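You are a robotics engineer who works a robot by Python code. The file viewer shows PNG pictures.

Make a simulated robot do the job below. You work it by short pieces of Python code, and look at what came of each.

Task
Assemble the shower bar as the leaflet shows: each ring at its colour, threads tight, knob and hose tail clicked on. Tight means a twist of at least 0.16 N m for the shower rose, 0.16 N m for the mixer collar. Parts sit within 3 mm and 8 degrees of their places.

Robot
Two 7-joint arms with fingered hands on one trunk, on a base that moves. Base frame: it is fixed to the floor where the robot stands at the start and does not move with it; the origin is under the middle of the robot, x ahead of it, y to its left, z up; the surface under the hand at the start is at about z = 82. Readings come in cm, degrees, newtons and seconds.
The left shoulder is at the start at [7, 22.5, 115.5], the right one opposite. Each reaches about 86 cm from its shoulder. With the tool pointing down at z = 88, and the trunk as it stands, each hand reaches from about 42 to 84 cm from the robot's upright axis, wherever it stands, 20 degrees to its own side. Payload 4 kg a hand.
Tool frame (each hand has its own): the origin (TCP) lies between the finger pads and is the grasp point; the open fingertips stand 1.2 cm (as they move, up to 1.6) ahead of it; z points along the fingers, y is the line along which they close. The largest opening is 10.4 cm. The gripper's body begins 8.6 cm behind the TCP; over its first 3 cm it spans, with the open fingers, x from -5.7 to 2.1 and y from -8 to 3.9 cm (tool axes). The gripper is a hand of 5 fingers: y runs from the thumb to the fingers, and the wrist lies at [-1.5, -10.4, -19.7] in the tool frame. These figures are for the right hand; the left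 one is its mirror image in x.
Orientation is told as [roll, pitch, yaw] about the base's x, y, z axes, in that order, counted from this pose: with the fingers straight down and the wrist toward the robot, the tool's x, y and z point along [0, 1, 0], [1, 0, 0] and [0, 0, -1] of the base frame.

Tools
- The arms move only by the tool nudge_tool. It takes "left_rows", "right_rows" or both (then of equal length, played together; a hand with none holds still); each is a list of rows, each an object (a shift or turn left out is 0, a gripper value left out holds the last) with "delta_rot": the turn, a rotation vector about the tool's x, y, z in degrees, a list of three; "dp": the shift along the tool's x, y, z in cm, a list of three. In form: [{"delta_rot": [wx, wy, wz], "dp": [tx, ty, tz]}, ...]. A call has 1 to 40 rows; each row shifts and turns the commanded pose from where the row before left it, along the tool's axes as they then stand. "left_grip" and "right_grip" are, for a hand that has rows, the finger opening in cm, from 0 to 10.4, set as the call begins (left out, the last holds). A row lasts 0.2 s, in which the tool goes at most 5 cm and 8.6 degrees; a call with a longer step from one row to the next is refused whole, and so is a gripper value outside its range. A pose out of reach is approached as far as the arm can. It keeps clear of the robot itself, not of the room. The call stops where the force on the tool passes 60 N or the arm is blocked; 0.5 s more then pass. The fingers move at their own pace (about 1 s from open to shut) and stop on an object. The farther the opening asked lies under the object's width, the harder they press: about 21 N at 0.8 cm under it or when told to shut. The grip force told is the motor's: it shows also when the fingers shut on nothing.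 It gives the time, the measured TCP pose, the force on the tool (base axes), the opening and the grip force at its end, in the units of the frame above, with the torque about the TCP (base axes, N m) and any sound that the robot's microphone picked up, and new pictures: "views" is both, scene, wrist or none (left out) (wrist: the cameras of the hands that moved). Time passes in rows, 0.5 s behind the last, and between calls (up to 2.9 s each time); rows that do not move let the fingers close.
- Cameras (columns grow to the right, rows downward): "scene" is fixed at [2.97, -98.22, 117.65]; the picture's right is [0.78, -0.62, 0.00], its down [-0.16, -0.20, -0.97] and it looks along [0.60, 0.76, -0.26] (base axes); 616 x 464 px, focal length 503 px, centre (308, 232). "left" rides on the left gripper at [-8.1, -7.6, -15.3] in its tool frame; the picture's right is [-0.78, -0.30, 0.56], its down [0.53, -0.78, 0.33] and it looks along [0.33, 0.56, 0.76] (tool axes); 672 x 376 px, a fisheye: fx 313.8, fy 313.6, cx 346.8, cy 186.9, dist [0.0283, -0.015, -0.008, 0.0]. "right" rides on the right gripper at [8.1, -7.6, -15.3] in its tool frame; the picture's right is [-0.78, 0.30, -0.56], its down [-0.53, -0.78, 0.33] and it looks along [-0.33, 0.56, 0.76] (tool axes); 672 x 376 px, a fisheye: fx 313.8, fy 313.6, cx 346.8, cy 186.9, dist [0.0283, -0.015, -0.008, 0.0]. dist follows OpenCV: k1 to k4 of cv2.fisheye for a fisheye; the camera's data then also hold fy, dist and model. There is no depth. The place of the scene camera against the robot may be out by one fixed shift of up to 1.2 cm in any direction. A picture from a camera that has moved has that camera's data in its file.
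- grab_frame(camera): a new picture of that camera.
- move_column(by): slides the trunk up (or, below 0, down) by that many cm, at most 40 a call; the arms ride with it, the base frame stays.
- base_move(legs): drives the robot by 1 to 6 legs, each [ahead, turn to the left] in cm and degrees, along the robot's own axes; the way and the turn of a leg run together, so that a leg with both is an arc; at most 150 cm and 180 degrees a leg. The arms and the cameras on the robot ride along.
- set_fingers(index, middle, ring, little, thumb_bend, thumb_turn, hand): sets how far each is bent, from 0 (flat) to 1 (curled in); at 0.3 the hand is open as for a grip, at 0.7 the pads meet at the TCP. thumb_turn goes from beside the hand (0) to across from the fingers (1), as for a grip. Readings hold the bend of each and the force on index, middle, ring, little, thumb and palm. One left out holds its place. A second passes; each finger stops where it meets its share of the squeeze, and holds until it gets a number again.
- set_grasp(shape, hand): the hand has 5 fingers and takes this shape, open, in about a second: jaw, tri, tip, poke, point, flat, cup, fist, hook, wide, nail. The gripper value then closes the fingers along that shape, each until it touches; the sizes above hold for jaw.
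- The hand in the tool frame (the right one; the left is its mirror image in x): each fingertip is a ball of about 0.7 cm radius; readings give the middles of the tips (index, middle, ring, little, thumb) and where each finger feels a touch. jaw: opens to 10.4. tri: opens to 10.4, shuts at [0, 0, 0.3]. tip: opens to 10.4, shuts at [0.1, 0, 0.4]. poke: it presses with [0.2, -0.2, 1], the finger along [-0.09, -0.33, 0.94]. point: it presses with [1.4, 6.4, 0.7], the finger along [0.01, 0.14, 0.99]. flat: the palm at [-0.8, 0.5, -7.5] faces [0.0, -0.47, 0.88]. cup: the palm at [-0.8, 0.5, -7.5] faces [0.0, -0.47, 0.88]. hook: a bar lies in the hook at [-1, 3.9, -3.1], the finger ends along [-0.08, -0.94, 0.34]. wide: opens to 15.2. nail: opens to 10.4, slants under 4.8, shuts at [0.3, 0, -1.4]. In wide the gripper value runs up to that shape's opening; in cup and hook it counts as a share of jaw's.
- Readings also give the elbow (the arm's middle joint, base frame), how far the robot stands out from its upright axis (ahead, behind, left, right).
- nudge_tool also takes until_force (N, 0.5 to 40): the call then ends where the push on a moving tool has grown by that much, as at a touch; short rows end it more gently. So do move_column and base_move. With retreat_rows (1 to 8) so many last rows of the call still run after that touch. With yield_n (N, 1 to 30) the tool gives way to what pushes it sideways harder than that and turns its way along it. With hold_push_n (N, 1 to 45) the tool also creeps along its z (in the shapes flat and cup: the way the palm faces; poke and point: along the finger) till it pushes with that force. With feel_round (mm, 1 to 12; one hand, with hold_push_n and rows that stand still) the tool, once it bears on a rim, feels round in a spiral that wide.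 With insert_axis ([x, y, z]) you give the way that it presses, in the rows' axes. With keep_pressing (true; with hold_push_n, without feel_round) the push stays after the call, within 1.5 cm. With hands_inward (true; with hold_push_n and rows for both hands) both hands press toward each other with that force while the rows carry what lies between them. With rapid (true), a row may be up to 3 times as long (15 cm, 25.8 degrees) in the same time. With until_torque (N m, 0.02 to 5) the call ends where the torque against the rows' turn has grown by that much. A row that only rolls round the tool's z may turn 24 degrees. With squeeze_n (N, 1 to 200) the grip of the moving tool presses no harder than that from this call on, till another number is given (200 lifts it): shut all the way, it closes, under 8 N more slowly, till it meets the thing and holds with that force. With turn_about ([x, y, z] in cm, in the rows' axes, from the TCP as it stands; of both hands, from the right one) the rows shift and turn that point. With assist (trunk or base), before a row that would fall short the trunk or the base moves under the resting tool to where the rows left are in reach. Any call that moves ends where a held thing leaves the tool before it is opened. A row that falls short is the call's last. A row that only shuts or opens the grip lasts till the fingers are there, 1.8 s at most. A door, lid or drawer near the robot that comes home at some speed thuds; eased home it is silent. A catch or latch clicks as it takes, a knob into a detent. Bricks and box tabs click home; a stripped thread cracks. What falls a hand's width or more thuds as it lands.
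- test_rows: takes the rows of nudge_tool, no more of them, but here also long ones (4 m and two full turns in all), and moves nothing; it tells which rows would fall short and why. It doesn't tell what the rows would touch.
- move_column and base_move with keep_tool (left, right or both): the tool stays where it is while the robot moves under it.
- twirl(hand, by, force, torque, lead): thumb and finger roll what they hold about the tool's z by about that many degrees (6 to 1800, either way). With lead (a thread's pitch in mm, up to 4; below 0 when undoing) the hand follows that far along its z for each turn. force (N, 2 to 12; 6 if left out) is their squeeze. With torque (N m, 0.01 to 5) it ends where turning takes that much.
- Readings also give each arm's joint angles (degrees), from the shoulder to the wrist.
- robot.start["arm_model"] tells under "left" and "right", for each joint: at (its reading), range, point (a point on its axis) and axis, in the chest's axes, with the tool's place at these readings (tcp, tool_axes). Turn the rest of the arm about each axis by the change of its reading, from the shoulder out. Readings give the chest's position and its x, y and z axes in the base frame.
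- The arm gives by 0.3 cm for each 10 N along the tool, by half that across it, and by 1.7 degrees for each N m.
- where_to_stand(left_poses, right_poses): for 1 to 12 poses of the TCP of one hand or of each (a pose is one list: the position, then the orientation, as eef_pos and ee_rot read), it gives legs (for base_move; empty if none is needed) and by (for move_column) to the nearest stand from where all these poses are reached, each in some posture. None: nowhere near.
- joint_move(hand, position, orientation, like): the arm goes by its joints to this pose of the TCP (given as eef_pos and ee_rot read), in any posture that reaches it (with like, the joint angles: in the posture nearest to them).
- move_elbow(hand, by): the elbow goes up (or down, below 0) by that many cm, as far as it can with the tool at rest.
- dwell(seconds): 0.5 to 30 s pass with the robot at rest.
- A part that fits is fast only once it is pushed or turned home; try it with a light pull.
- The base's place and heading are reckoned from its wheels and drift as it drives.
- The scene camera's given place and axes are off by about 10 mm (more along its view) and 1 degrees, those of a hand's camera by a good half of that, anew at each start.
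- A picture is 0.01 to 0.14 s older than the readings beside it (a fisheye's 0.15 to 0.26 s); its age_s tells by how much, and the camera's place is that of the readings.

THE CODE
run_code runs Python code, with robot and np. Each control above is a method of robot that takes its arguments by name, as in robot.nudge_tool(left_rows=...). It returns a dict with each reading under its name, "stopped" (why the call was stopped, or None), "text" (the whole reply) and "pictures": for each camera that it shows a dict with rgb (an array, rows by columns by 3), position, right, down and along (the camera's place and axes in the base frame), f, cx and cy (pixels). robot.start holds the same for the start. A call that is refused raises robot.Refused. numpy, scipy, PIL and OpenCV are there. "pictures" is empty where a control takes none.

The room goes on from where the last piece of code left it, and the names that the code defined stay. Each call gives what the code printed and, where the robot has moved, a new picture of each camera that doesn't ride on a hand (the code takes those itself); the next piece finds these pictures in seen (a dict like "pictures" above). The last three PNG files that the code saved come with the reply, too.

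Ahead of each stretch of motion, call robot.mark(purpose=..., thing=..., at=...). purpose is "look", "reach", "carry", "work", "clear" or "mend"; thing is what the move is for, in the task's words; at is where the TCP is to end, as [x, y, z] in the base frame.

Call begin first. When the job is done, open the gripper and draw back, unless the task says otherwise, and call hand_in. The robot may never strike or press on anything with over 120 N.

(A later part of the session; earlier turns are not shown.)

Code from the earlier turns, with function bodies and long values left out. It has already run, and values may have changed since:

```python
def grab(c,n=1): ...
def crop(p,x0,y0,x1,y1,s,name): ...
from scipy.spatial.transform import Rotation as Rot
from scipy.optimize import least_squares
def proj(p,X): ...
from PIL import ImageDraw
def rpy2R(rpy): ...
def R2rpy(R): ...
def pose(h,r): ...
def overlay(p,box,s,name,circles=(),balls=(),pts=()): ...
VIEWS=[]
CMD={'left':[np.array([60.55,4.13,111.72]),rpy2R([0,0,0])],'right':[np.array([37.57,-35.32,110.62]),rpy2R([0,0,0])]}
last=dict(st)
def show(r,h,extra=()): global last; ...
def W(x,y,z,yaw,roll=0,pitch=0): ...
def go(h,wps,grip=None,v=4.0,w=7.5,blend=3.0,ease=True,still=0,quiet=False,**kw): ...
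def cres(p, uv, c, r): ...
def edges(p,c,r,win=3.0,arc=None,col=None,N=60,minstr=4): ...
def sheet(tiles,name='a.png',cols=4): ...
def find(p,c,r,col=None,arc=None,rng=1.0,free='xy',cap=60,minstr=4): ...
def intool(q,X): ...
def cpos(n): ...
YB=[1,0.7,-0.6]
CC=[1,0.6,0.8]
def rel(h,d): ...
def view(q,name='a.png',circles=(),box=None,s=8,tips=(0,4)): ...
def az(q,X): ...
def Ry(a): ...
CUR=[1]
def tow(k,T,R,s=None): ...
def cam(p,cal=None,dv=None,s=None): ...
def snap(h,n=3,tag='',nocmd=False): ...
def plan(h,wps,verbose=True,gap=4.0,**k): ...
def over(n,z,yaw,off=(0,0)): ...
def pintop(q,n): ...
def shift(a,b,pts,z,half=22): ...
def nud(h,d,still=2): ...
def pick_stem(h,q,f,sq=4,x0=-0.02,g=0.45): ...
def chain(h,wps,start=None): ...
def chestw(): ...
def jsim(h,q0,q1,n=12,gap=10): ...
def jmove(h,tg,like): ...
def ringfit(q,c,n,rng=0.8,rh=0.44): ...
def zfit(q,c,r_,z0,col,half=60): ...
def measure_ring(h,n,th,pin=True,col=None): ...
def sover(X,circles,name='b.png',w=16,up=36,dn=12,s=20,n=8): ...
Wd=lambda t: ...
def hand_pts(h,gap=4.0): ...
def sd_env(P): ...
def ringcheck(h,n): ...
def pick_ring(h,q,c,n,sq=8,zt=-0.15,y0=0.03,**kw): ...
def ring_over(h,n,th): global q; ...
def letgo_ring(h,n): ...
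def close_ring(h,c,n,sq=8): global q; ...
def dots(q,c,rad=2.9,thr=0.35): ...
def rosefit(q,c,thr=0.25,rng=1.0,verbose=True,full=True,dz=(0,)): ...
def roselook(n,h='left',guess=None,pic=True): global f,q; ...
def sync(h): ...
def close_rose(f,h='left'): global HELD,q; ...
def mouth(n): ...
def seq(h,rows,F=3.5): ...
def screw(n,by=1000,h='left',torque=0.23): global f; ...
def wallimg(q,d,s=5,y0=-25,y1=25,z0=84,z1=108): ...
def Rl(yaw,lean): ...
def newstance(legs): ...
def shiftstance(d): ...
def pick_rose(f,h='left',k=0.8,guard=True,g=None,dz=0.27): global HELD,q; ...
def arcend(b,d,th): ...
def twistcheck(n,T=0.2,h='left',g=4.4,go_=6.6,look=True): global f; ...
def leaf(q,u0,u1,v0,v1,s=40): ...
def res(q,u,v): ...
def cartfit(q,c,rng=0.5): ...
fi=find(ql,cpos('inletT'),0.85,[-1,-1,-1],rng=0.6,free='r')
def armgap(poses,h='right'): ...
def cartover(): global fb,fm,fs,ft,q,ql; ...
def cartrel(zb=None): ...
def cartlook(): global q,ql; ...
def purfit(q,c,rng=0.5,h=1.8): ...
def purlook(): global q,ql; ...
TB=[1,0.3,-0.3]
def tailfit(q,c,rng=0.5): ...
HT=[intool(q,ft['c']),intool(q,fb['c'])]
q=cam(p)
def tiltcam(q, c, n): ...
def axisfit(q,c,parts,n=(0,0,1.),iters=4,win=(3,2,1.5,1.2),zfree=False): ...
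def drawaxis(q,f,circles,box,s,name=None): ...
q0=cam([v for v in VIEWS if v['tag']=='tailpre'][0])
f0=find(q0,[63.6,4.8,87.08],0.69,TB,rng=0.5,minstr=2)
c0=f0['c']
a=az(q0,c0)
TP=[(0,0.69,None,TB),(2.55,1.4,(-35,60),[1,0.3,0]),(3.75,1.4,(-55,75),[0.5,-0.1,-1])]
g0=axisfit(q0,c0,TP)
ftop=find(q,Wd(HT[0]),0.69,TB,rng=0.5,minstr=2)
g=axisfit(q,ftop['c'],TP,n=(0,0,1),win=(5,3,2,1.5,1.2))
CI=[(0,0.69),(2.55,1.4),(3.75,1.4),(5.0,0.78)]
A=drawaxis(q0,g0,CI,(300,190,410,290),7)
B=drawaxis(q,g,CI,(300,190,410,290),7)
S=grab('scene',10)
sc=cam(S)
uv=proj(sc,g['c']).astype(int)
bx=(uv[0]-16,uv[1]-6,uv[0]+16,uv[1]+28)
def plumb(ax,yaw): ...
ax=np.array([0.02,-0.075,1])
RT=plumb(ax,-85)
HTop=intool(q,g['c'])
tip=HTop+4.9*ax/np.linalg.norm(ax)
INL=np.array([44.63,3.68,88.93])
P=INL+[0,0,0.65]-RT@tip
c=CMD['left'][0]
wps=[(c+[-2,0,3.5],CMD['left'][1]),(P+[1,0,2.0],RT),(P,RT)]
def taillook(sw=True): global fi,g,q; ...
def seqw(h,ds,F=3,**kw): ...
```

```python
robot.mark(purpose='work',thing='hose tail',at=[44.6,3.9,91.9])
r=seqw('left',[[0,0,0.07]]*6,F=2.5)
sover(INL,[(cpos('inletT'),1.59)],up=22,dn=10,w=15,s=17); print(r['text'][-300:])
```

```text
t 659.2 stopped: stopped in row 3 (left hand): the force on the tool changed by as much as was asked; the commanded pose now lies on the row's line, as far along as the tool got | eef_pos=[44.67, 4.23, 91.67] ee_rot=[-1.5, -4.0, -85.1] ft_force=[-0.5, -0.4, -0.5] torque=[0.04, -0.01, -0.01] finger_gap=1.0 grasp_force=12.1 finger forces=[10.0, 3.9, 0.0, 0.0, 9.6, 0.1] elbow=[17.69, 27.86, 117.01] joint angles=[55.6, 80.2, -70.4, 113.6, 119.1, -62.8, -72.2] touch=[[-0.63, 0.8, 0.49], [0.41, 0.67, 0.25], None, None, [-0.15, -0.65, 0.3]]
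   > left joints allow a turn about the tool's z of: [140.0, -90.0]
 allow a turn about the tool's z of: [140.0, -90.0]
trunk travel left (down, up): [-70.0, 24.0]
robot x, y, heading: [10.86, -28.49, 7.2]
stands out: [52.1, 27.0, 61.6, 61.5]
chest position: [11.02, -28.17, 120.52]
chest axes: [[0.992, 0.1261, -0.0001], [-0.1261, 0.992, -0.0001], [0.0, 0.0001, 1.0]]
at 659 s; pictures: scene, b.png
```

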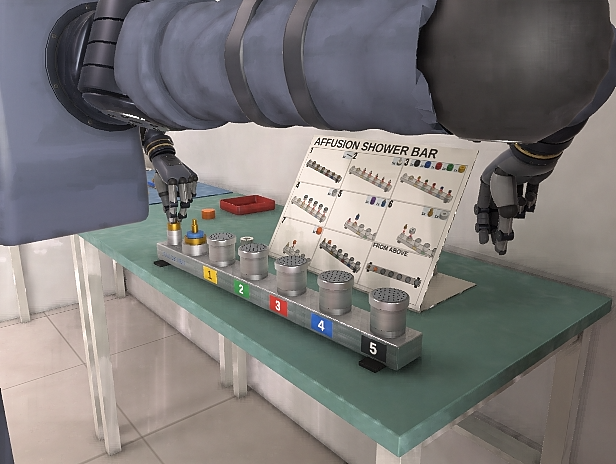

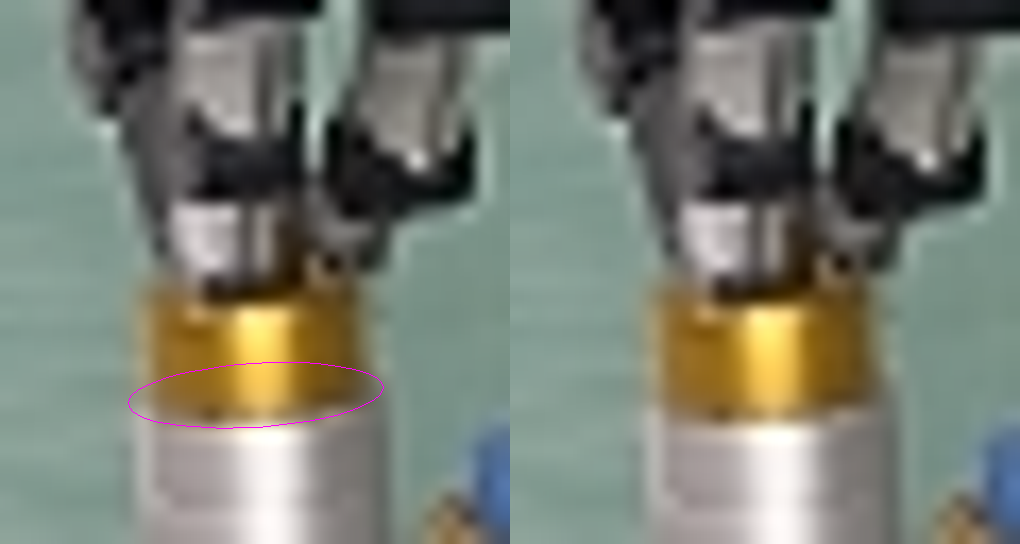

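```python
robot.mark(purpose='clear',thing='hose tail',at=[44.6,3.9,95])
r=robot.nudge_tool(left_rows=[{'dp':[0,0,0]}],left_grip=3.6); show(r,'left')
robot.mark(purpose='reach',thing='mixer collar',at=[77.9,4.9,84.0])
c=CMD['left'][0]; R=CMD['left'][1]
wps=[(c+[0,0,3.6],R),W(58,8,95,-68),over('collar',91,-45,(0,0.1)),over('collar',87.5,-45,(0,0.1))]
plan('left',wps+[over('collar',84,-45)],gap=10.4)
r=go('left',wps,still=1)
r=robot.set_grasp(shape='tip',hand='left'); show(r,'left')
p=snap('left',5,'collarh',True); q=cam(p); fc=find(q,cpos('collar'),2.8,CC,rng=0.7,free='r'); fh=find(q,fc['c'],0.82,[-1,-1,-1],rng=0.4,free='r'); print(fc['c'],fc['r'],fh['c'],fh['r'],intool(q,fc['c']))
view(q,'a.png',circles=[(fc['c'],fc['r']),(fc['c']-[0,0,2.6],fc['r']),(fh['c'],fh['r'])],box=(290,170,450,320),s=6); crop(q,0,0,672,376,2,'b.png')
```

```text
t 660.9 stopped: None | eef_pos=[44.79, 4.19, 91.72] ee_rot=[-1.5, -4.0, -85.1] ft_force=[0.5, -0.5, -0.1] torque=[0.01, 0.02, -0.01] finger_gap=3.63 grasp_force=0.1 finger forces=[0.0, 0.1, 0.0, 0.0, 0.0, 0.1] elbow=[17.59, 27.89, 116.66] joint angles=[55.6, 80.0, -70.4, 113.5, 119.0, -62.8, -72.1]
   > left joints allow a turn about the tool's z of: [140.0, -90.0]
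rows 13 err 0.01 arm clear 9.6@12 hand 4.5@7 pt9 margin j4 29 end q [ 68.  28. -70.  39. 101. -56. -56.] elbow [ 41.  12. 110.] | every row is in reach
t 664.0 stopped: None | eef_pos=[77.93, 5.44, 87.69] ee_rot=[0.2, 0.4, -45.1] ft_force=[0.3, -0.6, 0.5] torque=[-0.03, -0.02, 0.02] finger_gap=3.61 grasp_force=0.1 finger forces=[0.0, 0.1, 0.0, 0.0, 0.1, 0.1] elbow=[40.9, 13.8, 111.23] joint angles=[70.0, 30.7, -69.4, 43.5, 98.8, -58.5, -51.1]
   > left joints allow a turn about the tool's z of: [10.0, -140.0]
t 664.9 stopped: None | eef_pos=[77.92, 5.42, 87.7] ee_rot=[0.2, 0.4, -45.2] ft_force=[-0.3, 0.4, -0.1] torque=[0.01, 0.01, -0.02] finger_gap=9.29 grasp_force=0.1 finger forces=[0.0, 0.0, 0.1, 0.0, 0.0, 0.0] elbow=[40.9, 13.8, 111.23] joint angles=[70.0, 30.7, -69.4, 43.5, 98.8, -58.5, -51.1]
[78.08  4.93 84.55] 2.804256066226622 [78.09  4.93 84.55] 0.8249349753918909 [-0.06  0.3   3.01]
at 667 s; pictures: scene, a.png, b.png
```

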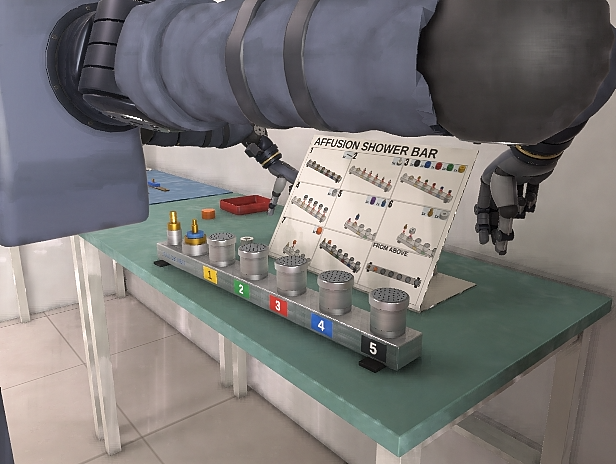

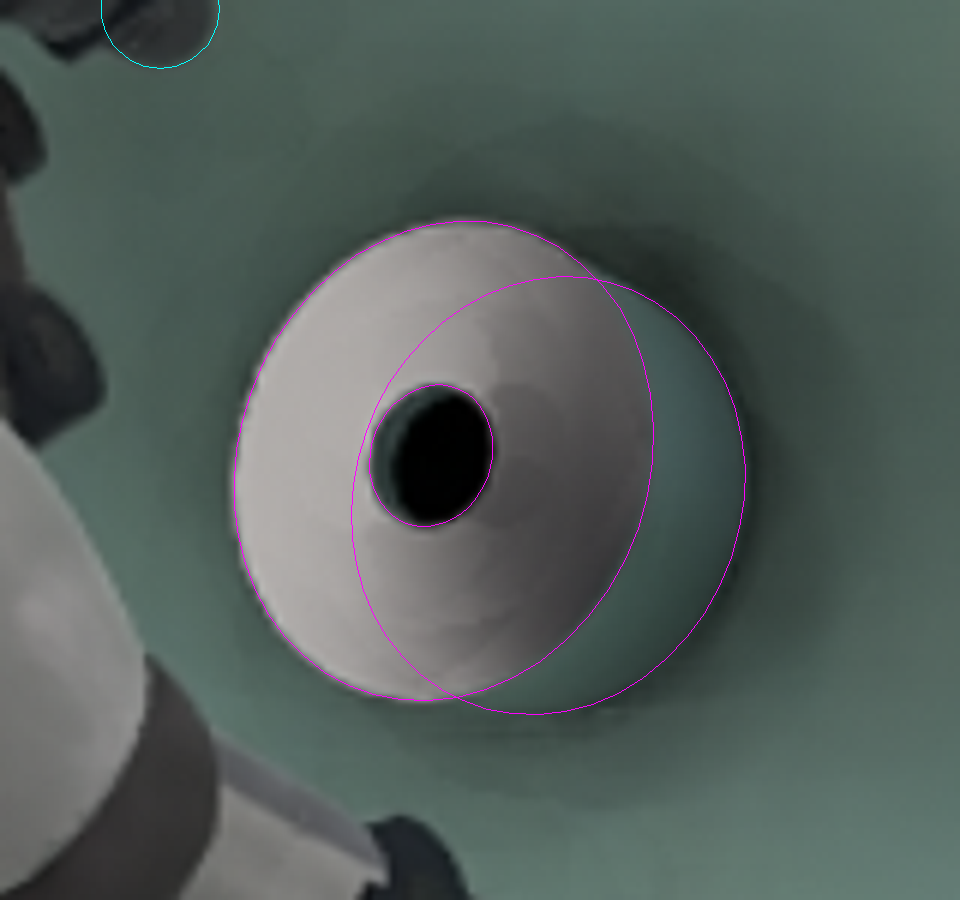

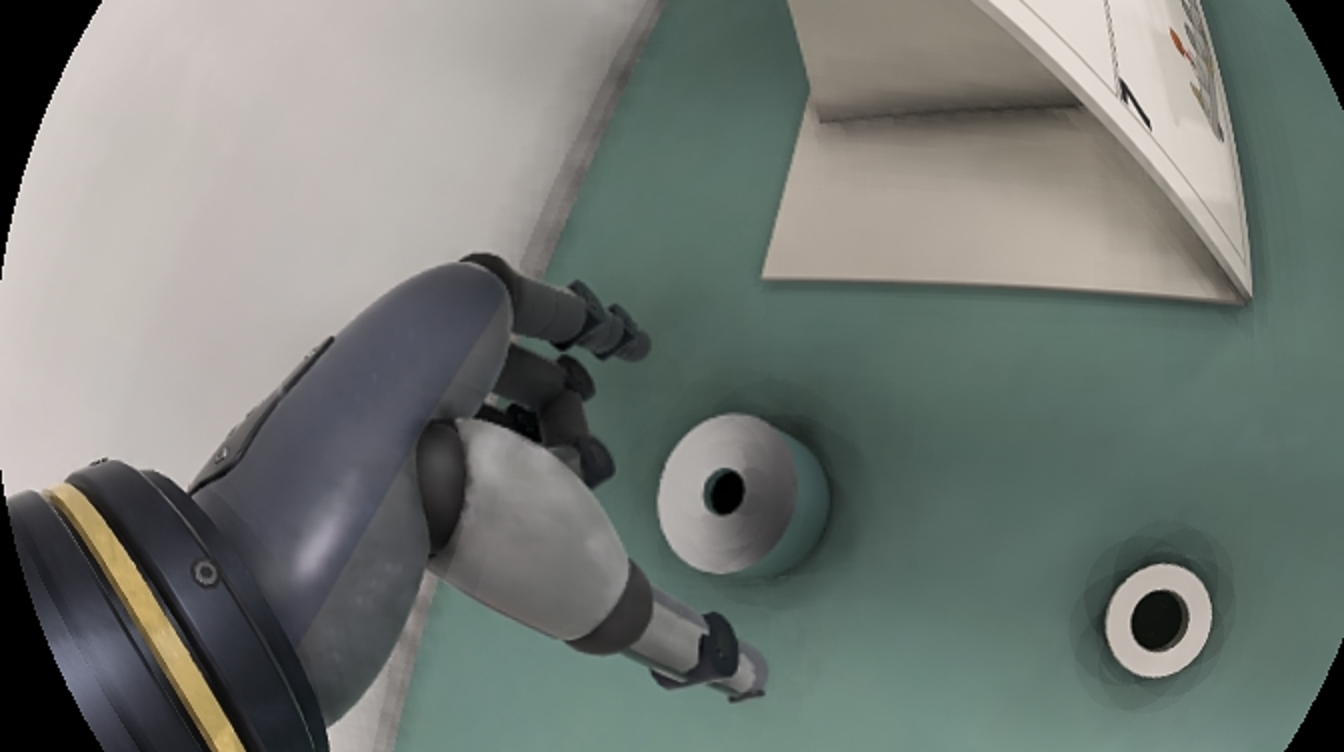

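```python
t=intool(q,fc['c']); tg=rel('left',[t[0]*0.8,t[1]*0.8,t[2]+0.42])
r=go('left',[(tg[0]+[0,0,2],tg[1]),tg],grip=7.2,v=1.2,blend=1,still=2)
CP=[(0,2.8,None,CC),(0,0.82,None,[-1,-1,-1]),(2.6,2.8,(-55,65),None)]
def colfit(q,c,n=(0,0,1)):
    fh=find(q,c,0.82,[-1,-1,-1],rng=0.6); g=axisfit(q,fh['c'],CP,n=n,win=(3,2,1.5),zfree=True)
    print('collar',g['c'].round(2),'tool',intool(q,g['c']).round(2),'axis',np.degrees(q['R'].T@-g['n'])[:2].round(1),g['N'],round(g['rms'],2)); return g
p=snap('left',4,'collarpre',True); q=cam(p); g=colfit(q,fc['c']); t=intool(q,g['c'])
drawaxis(q,g,[(0,2.8),(0,0.82),(2.6,2.8)],(280,170,440,310),4,'b.png')
assert np.abs(t[:2]).max()<0.3 and abs(t[2]+0.4)<0.3
r=robot.nudge_tool(left_rows=[{'dp':[0,0,0]}]*5,left_grip=4.2,squeeze_n=9); show(r,'left',['fingertips','touch','mean force'])
p=snap('left',4,'collargrip',True); q=cam(p); g=colfit(q,g['c']); HK=intool(q,g['c'])
drawaxis(q,g,[(0,2.8),(0,0.82),(2.6,2.8)],(280,170,440,310),4,'a.png')
ql=cam([v for v in VIEWS if v['tag']=='tailh2'][0]); fm=find(ql,np.r_[cpos('mix')[:2],89.95],1.73,[-0.5,0,1],rng=0.4); print(fm['c'],fm['n'])
```

```text
t 670.1 stopped: None | eef_pos=[77.92, 5.01, 84.02] ee_rot=[0.2, 0.4, -45.2] ft_force=[-0.2, -0.7, 0.2] torque=[0.02, -0.02, -0.03] finger_gap=7.18 grasp_force=0.0 finger forces=[0.1, 0.0, 0.1, 0.0, 0.1, 0.1] elbow=[41.21, 12.09, 109.69] joint angles=[67.3, 27.6, -68.2, 38.3, 99.0, -56.5, -55.3]
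   > left joints allow a turn about the tool's z of: [10.0, -130.0]
collar [78.04  4.93 84.41] tool [ 0.19 -0.12 -0.41] axis [-0.1  0.3] [32, 52, 20] 0.39
t 672.0 stopped: None | eef_pos=[77.93, 4.99, 84.02] ee_rot=[0.2, 0.4, -45.2] ft_force=[-0.8, 0.9, 0.1] torque=[-0.01, -0.02, -0.01] finger_gap=4.91 grasp_force=9.1 finger forces=[8.2, 0.1, 0.0, 0.0, 8.4, 0.1] elbow=[41.21, 12.09, 109.69] joint angles=[67.3, 27.6, -68.2, 38.3, 99.0, -56.4, -55.3] fingertips=[[-0.13, 3.01, 0.48], [0.74, -0.32, -5.67], [2.47, -0.6, -6.47], [3.48, -0.72, -6.93], [0.03, -3.29, 0.32]] touch=[[-0.02, 2.73, 0.35], None, None, None, [-0.15, -2.66, 0.3]] mean force=[0.02, 0.06, 0.06]
   > left joints allow a turn about the tool's z of: [10.0, -130.0]
collar [78.    4.78 84.57] tool [ 0.07 -0.06 -0.56] axis [0.4 0.1] [28, 54, 19] 0.37
[45.88 -4.36 89.95] 18
at 672 s; pictures: scene, b.png, a.png
```

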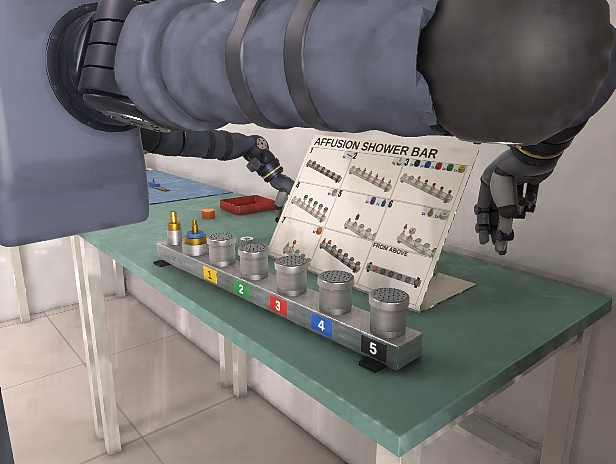

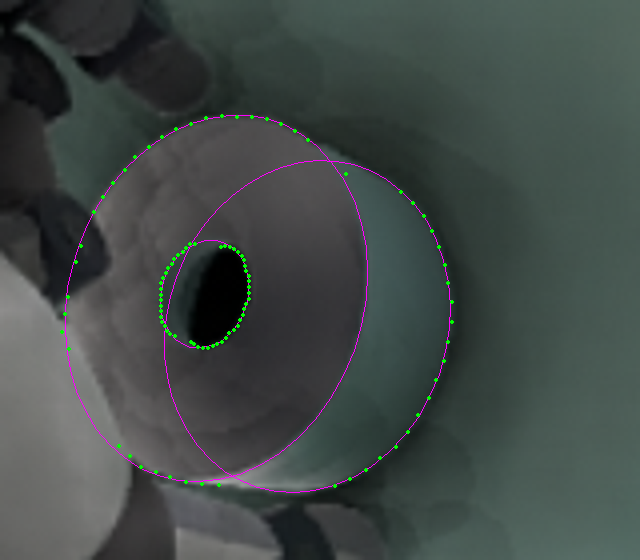

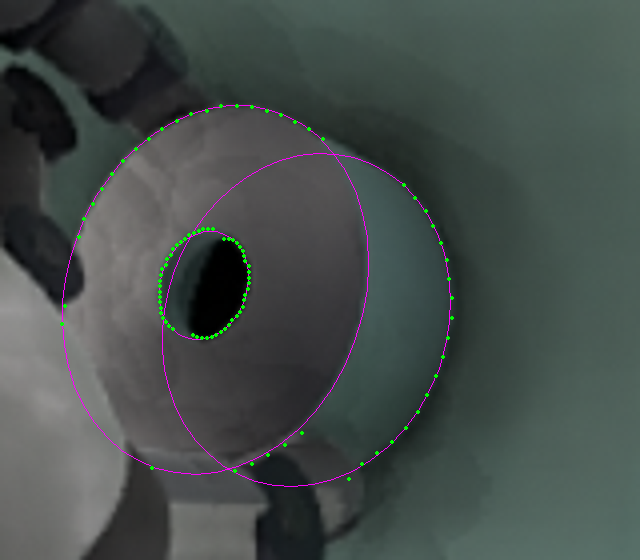

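```python
sync('left'); CMD['left'][1]=rpy2R([0,0,-45.1]); HK=np.array([0.1,-0.02,-0.5]); MIX=np.array([45.62,-4.8,89.11])
robot.mark(purpose='carry',thing='mixer collar',at=[45.6,-4.8,90.6])
c=CMD['left'][0]
wps=[(c+[-1,0.5,5.5],CMD['left'][1]),W(63,6,95,-65),W(52,-2,96.5,-92),over(MIX,96.3,-103,HK[:2]),over(MIX,95.2,-103,HK[:2])]
plan('left',wps,gap=5.6)
r=go('left',wps,still=3)
def collook(pic=True):
    global q,g
    p=snap('left',5,'collarover',True); q=cam(p); g=colfit(q,Wd(HK)); b=g['c']-2.6*g['n']
    a=az(q,MIX); out=[]
    for z,r_,col in ((89.11,2.24,YB),(87.8,2.24,YB),(87.8,2.8,None),(85.8,2.8,None)):
        try: s=find(q,np.r_[MIX[:2],z],r_,col,arc=(a-45,a+55),rng=0.3,minstr=1.2); out.append((s['c'][:2]-MIX[:2]).round(2).tolist()+[s['n']])
        except Exception as e: out.append(None)
    print('mouth-map(world)',(b-MIX).round(2),'top-map',(g['c']-MIX).round(2),'fits',out)
    if pic:
        A=drawaxis(q,g,[(0,2.8),(0,0.82),(2.6,2.8)],(290,180,450,310),5); B=overlay(q,(290,180,450,310),5,None,circles=[(MIX,2.24),(MIX-[0,0,1.3],2.24),(MIX-[0,0,1.3],2.8),(MIX-[0,0,3.3],2.8)]); sheet([A,B],'a.png')
        d=MIX-cpos('mix'); sover(MIX,[(cpos('mix'),2.24),(b-d,2.8),(g['c']-d,2.8)],up=36,dn=16,w=22,s=12)
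collook()
```

```text
sync [77.92  4.78 84.02] [  0.2   0.4 -45.1]
rows 12 err 0.01 arm clear 11.8@0 hand 5.1@3 pt9 margin j4 25 end q [ 62.  64. -67. 119. 111. -75. -62.] elbow [ 26.  25. 114.] | every row is in reach
t 675.1 stopped: None | eef_pos=[45.88, -4.81, 95.6] ee_rot=[-0.1, 0.3, -102.9] ft_force=[0.4, 0.1, -1.4] torque=[-0.01, 0.0, -0.01] finger_gap=4.9 grasp_force=9.2 finger forces=[8.4, 0.1, 0.1, 0.1, 8.2, 0.0] elbow=[26.25, 25.67, 114.16] joint angles=[63.2, 63.6, -68.3, 118.2, 110.4, -74.2, -61.8]
   > left joints allow a turn about the tool's z of: [150.0, -70.0]
collar [45.74 -4.61 96.23] tool [-0.32 -0.39 -0.77] axis [-3.7 -3. ] [22, 24, 11] 0.48
mouth-map(world) [-0.01  0.38  4.53] top-map [0.12 0.19 7.12] fits [[-0.07, 0.31, 14], [0.19, -0.14, 15], [-0.32, -0.15, 7], [-0.14, 0.06, 12]]
at 675 s; pictures: scene, a.png, b.png
```

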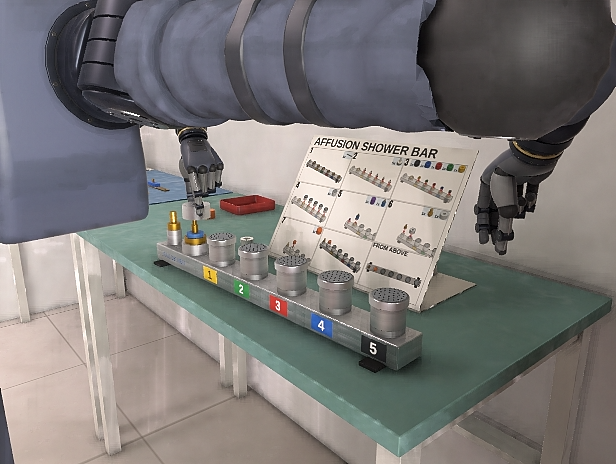

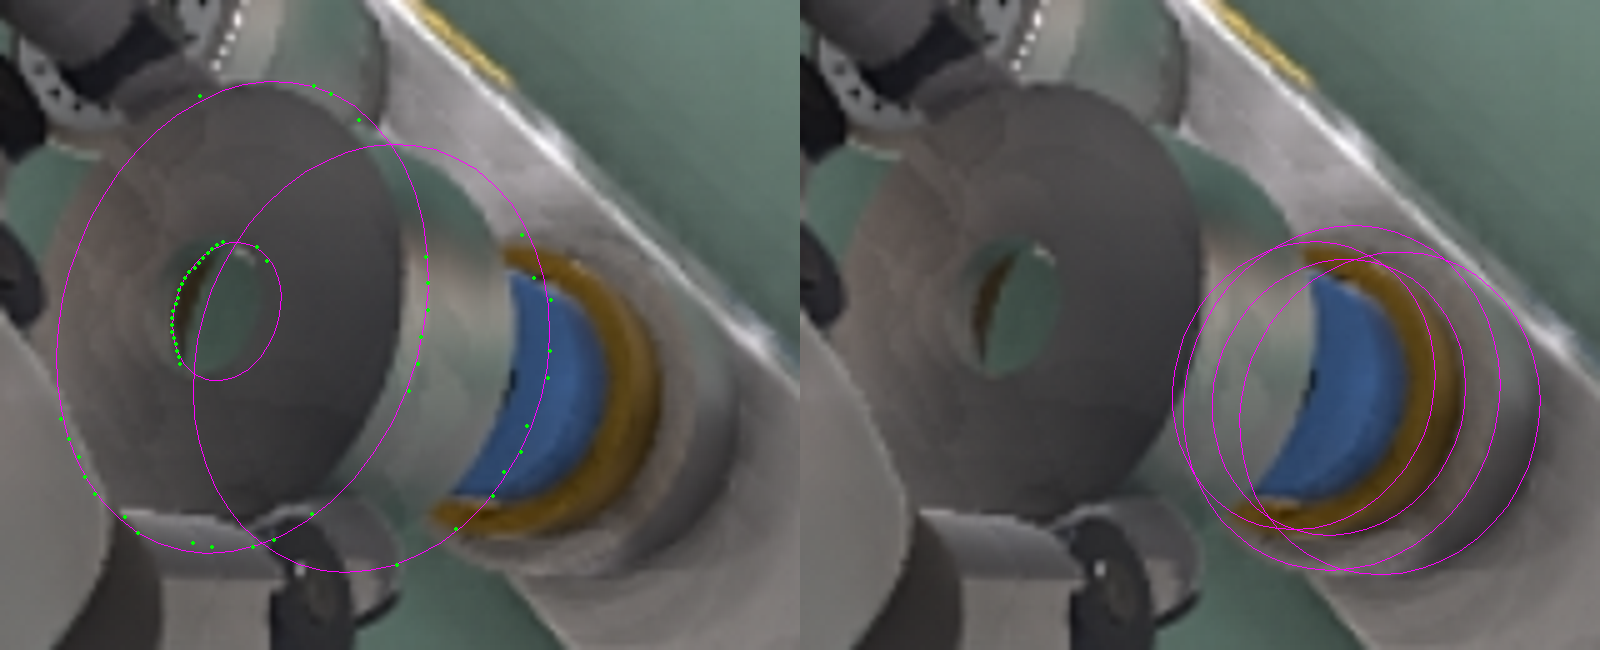

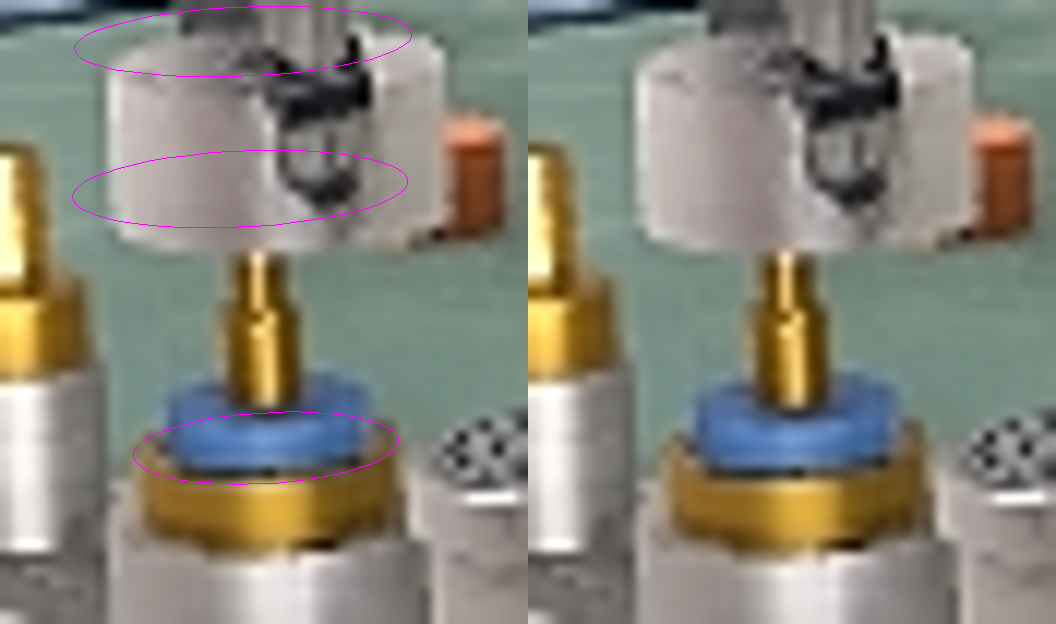

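```python
CP=[(0,2.8,(-60,130),None),(0,2.8,(190,215),None),(0,0.82,None,None),(2.6,2.8,(-55,65),None)]
AXK=np.array([0,0,1.])
def colfit(q,c,n=None):
    global HK,AXK
    g=axisfit(q,c,CP,n=-(q['R']@AXK),win=(3,2,1.5,1.2),zfree=True); AXK=q['R'].T@-g['n']
    print('collar',g['c'].round(2),'tool',intool(q,g['c']).round(2),'axis',np.degrees(AXK)[:2].round(1),g['N'],round(g['rms'],2)); return g
collook()
```

```text
collar [46.08 -5.03 96.  ] tool [ 0.11 -0.05 -0.55] axis [-1.  -0.5] [29, 2, 53, 18] 0.44
mouth-map(world) [ 0.43 -0.18  4.29] top-map [ 0.46 -0.23  6.89] fits [[-0.08, 0.3, 14], [0.19, -0.15, 15], [-0.32, -0.17, 7], [-0.15, 0.07, 13]]
at 675 s; pictures: a.png, b.png
```

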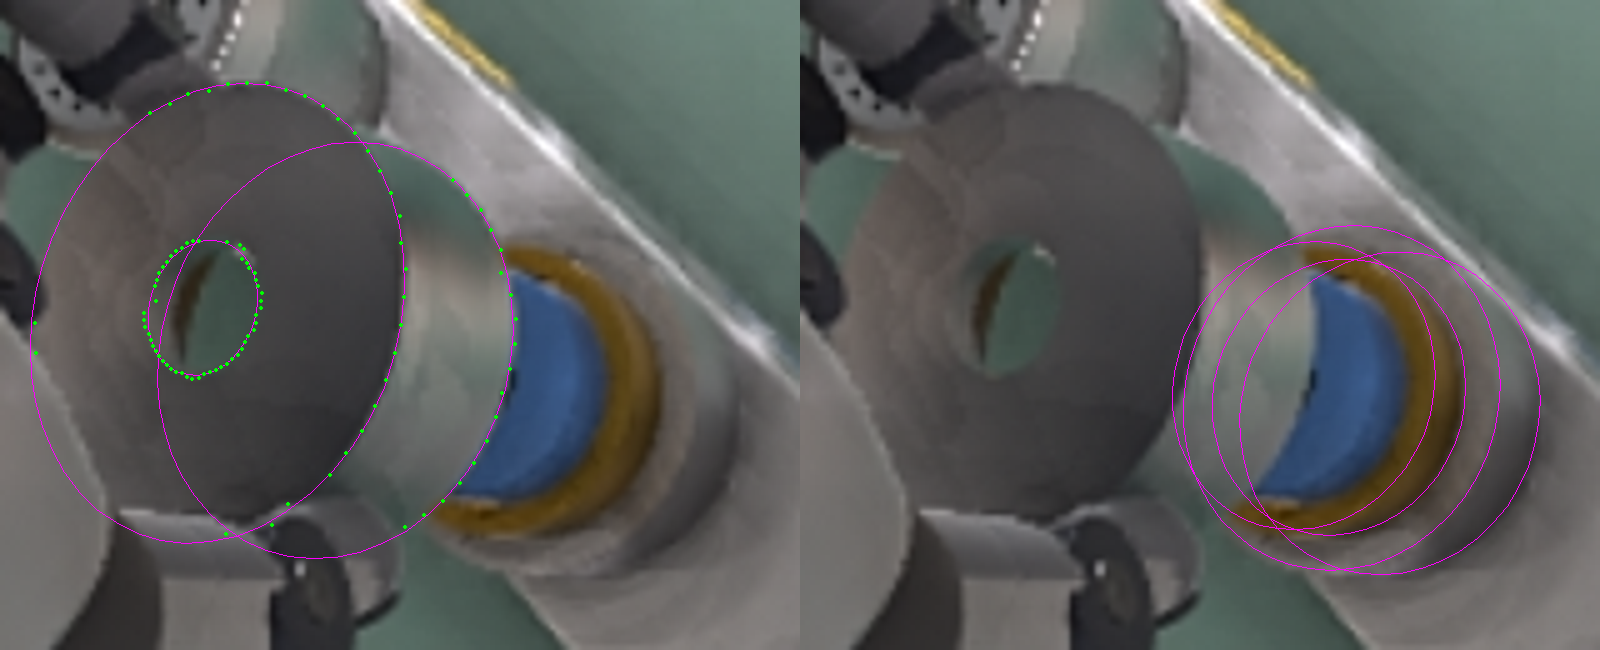

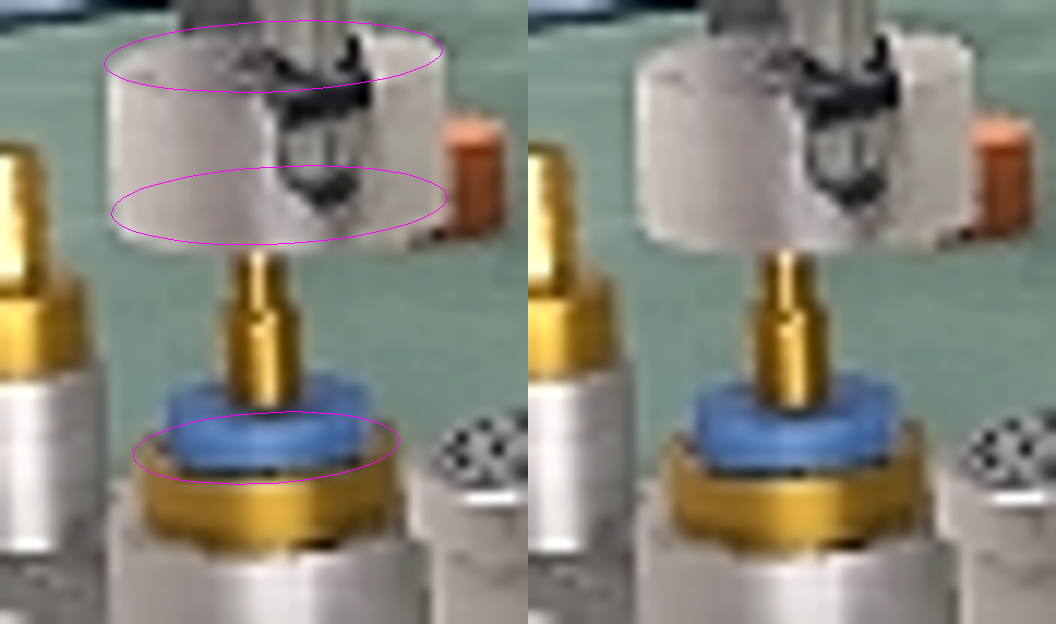

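```python
HK=intool(q,g['c'])
c=CMD['left'][0]; R=CMD['left'][1]
r=go('left',[(c+[-0.31,0.22,-0.8],R),(c+[-0.31,0.22,-2.4],R)],v=0.8,blend=0.3,still=2)
collook()
```

```text
t 676.6 stopped: None | eef_pos=[45.33, -4.41, 93.13] ee_rot=[-0.1, 0.3, -102.9] ft_force=[0.4, -1.2, -1.8] torque=[0.01, 0.03, 0.0] finger_gap=4.9 grasp_force=8.9 finger forces=[8.3, 0.0, 0.0, 0.0, 8.4, 0.0] elbow=[25.46, 25.7, 113.36] joint angles=[60.1, 64.5, -69.4, 118.2, 108.3, -71.8, -64.0]
   > left joints allow a turn about the tool's z of: [150.0, -70.0]
collar [45.41 -4.62 93.62] tool [ 0.09 -0.06 -0.57] axis [-0.9 -0.5] [29, 2, 57, 17] 0.42
mouth-map(world) [-0.24  0.23  1.91] top-map [-0.21  0.18  4.51] fits [[-0.23, 0.44, 14], [0.11, -0.09, 15], [-0.31, -0.28, 8], [-0.27, 0.13, 12]]
at 677 s; pictures: scene, a.png, b.png
```

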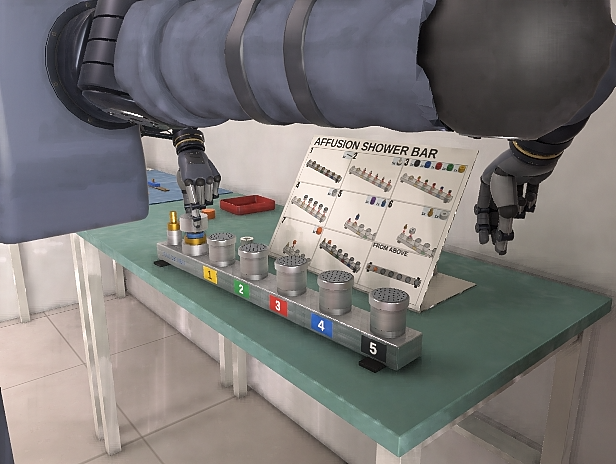

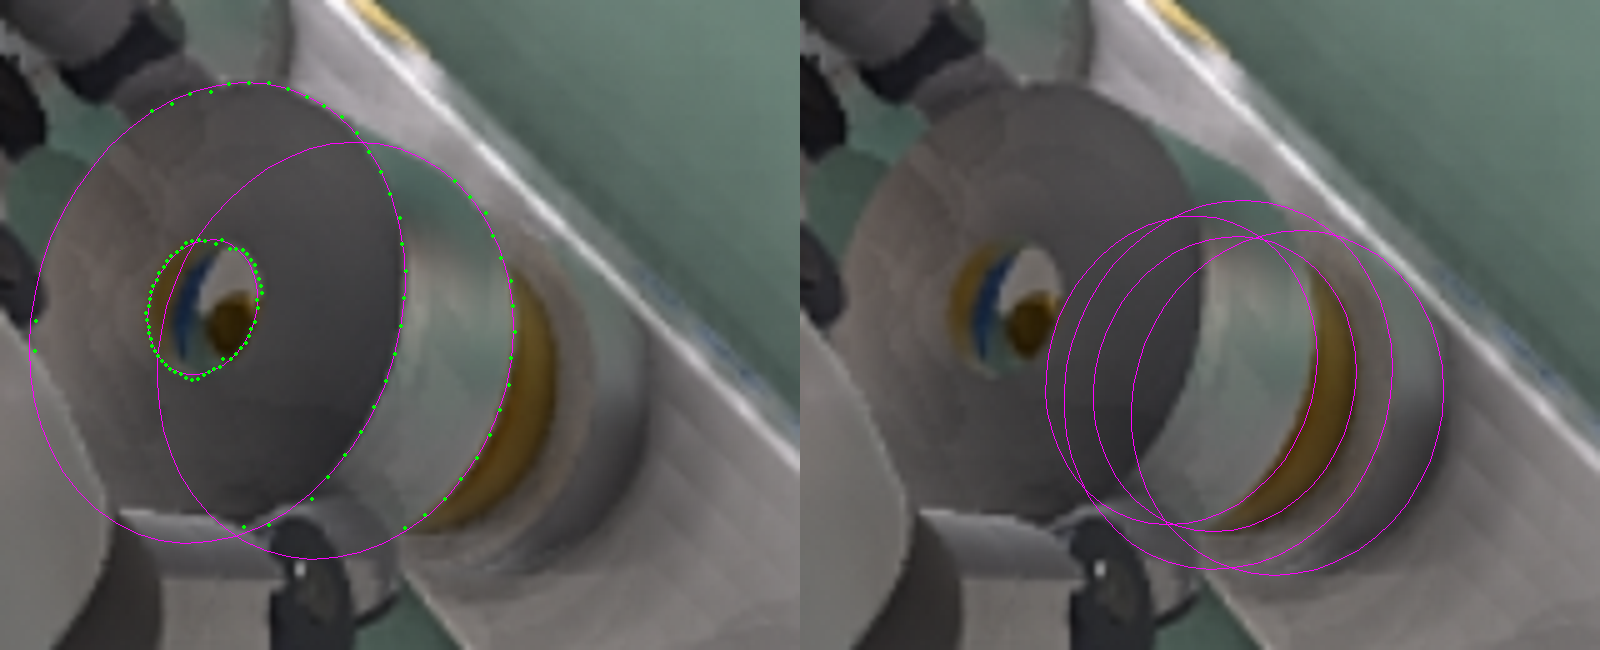

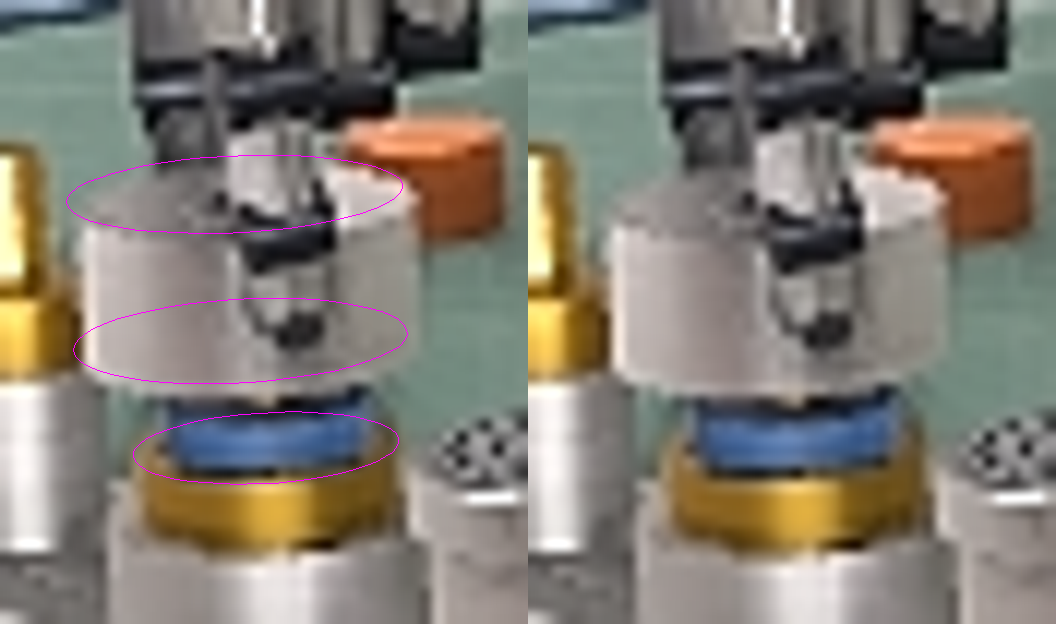

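```python
r=seqw('left',[[0.09,-0.06,-0.25]]+[[0,0,-0.3]]*4+[[0,0,-0.2]]*8,F=3)
collook()
```

```text
t 679.2 stopped: stopped in row 11 (left hand): the force on the tool changed by as much as was asked; the commanded pose now lies on the row's line, as far along as the tool got | eef_pos=[45.56, -4.51, 90.86] ee_rot=[-0.1, 0.3, -102.9] ft_force=[0.7, -0.9, -1.4] torque=[-0.01, -0.04, -0.02] finger_gap=4.86 grasp_force=8.4 finger forces=[8.4, 0.1, 0.1, 0.0, 8.3, 0.0] elbow=[25.45, 25.24, 112.69] joint angles=[57.7, 63.7, -70.4, 116.8, 106.4, -70.0, -65.8] touch=[[0.03, 2.57, 0.35], None, None, None, [-0.11, -2.83, 0.28]]
   > left joints allow a turn about the tool's z of: [150.0, -80.0]
collar [45.69 -4.67 91.32] tool [ 0.13 -0.09 -0.46] axis [-0.5 -0.5] [28, 2, 55, 18] 0.42
mouth-map(world) [ 0.05  0.17 -0.39] top-map [0.07 0.13 2.21] fits [[-0.04, 0.41, 2], [0.16, 0.34, 10], [0.31, -0.22, 16], [-0.05, 0.12, 10]]
at 679 s; pictures: scene, a.png, b.png
```

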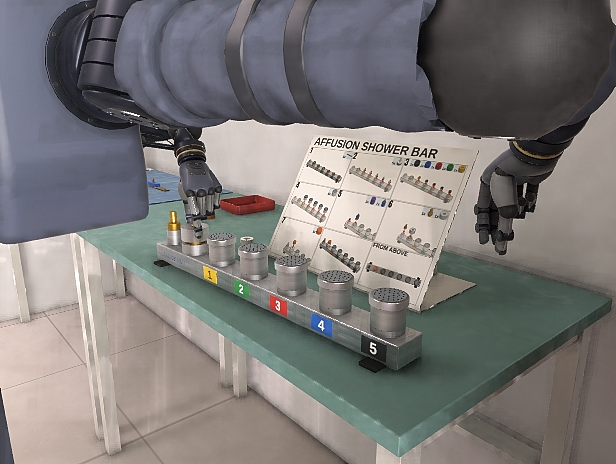

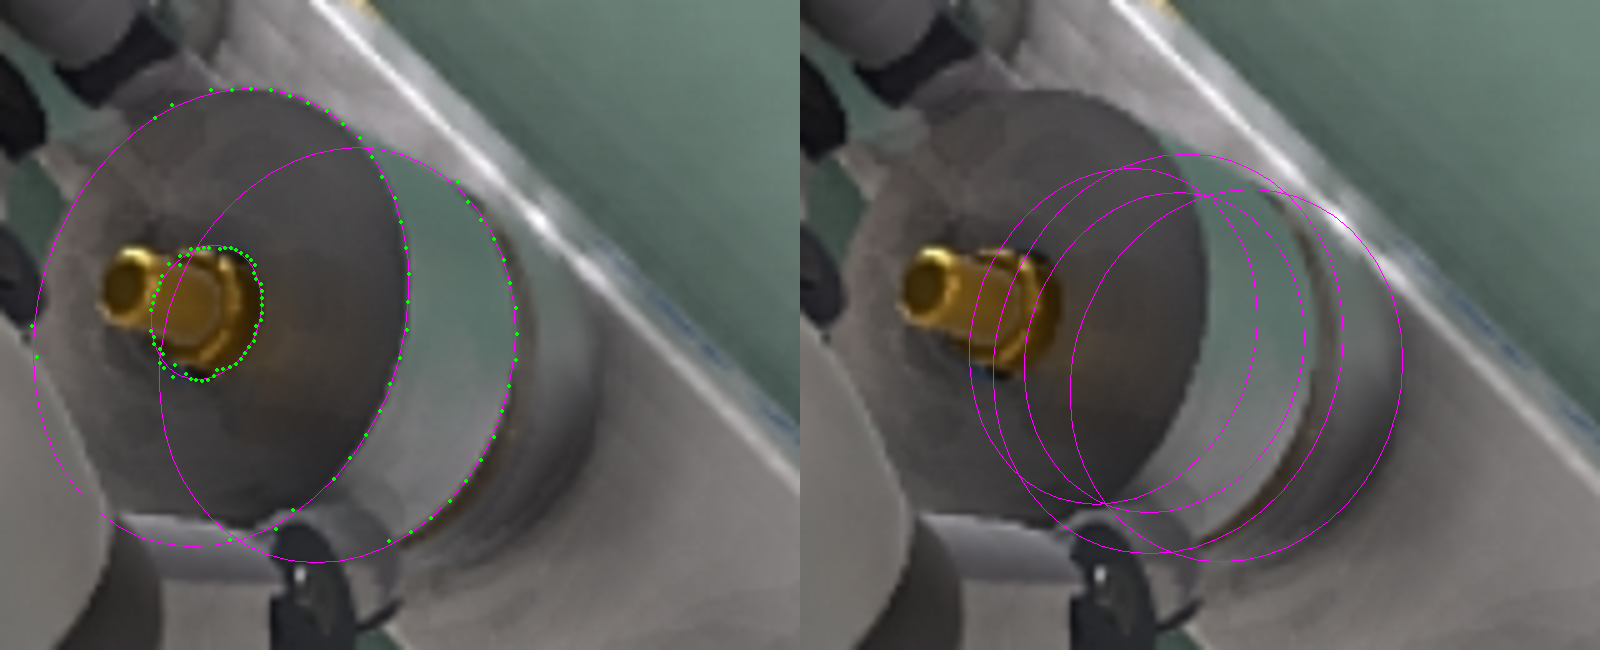

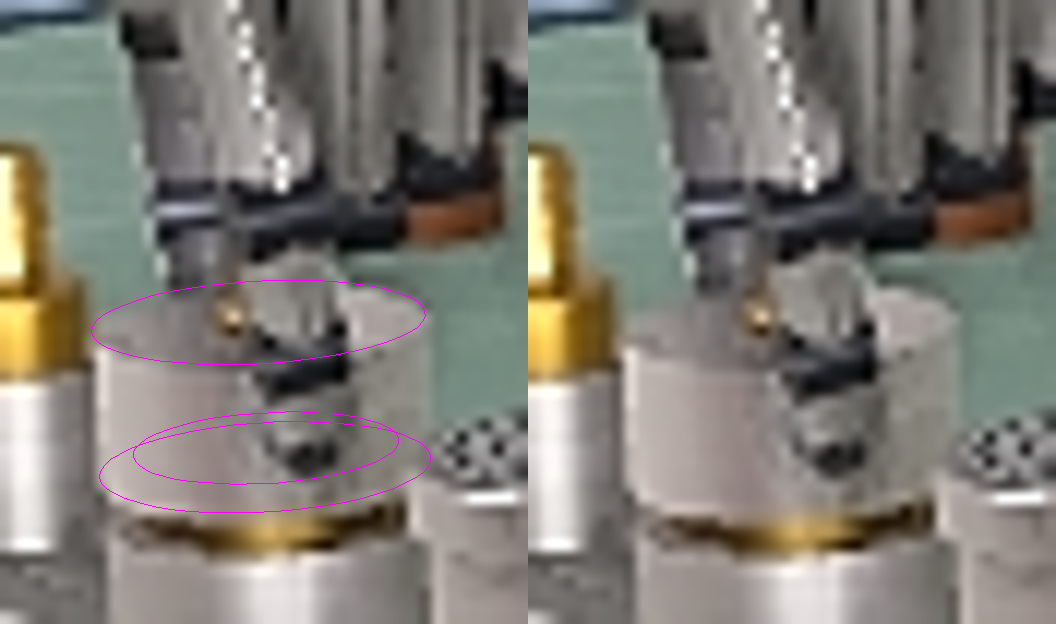

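```python
robot.mark(purpose='work',thing='mixer collar',at=[45.6,-4.8,90.2])
HK=intool(q,g['c'])
r=robot.twirl(hand='left',by=1000,force=8,torque=0.23,lead=2.5); show(r,'left',['fingertips']); sync('left')
CP=[(0,2.8,(-60,130),None),(2.6,2.8,(-55,65),None)]
collook()
```

```text
t 726.9 stopped: the twist at the wrist rose to the torque asked for | eef_pos=[45.45, -4.5, 90.33] ee_rot=[0.0, 0.3, -103.3] ft_force=[0.3, 0.3, -0.4] torque=[-0.02, 0.01, 0.0] finger_gap=6.47 grasp_force=0.0 finger forces=[0.1, 0.1, 0.0, 0.0, 0.2, 0.0] elbow=[25.58, 25.16, 112.41] joint angles=[57.2, 63.4, -70.6, 116.4, 106.0, -69.9, -66.5] fingertips=[[-1.13, 3.41, 0.38], [0.82, -0.37, -5.06], [2.54, -0.58, -5.86], [3.58, -0.64, -6.48], [1.15, -3.49, 0.23]]
   > fingers rolled: 809.0
   > strokes: 24
   > stopped: the twist at the wrist rose to the torque asked for
sync [45.46 -4.77 90.33] [   0.     0.3 -103.2]
collar [45.65 -4.69 90.66] tool [ 0.16 -0.13 -0.4 ] axis [-0.9 -0.4] [29, 18] 0.29
mouth-map(world) [-0.01  0.15 -1.05] top-map [0.03 0.11 1.55] fits [[-0.29, 0.22, 3], [-0.35, 0.41, 9], [0.07, 0.03, 11], [-0.23, 0.11, 10]]
at 727 s; pictures: scene, a.png, b.png
```

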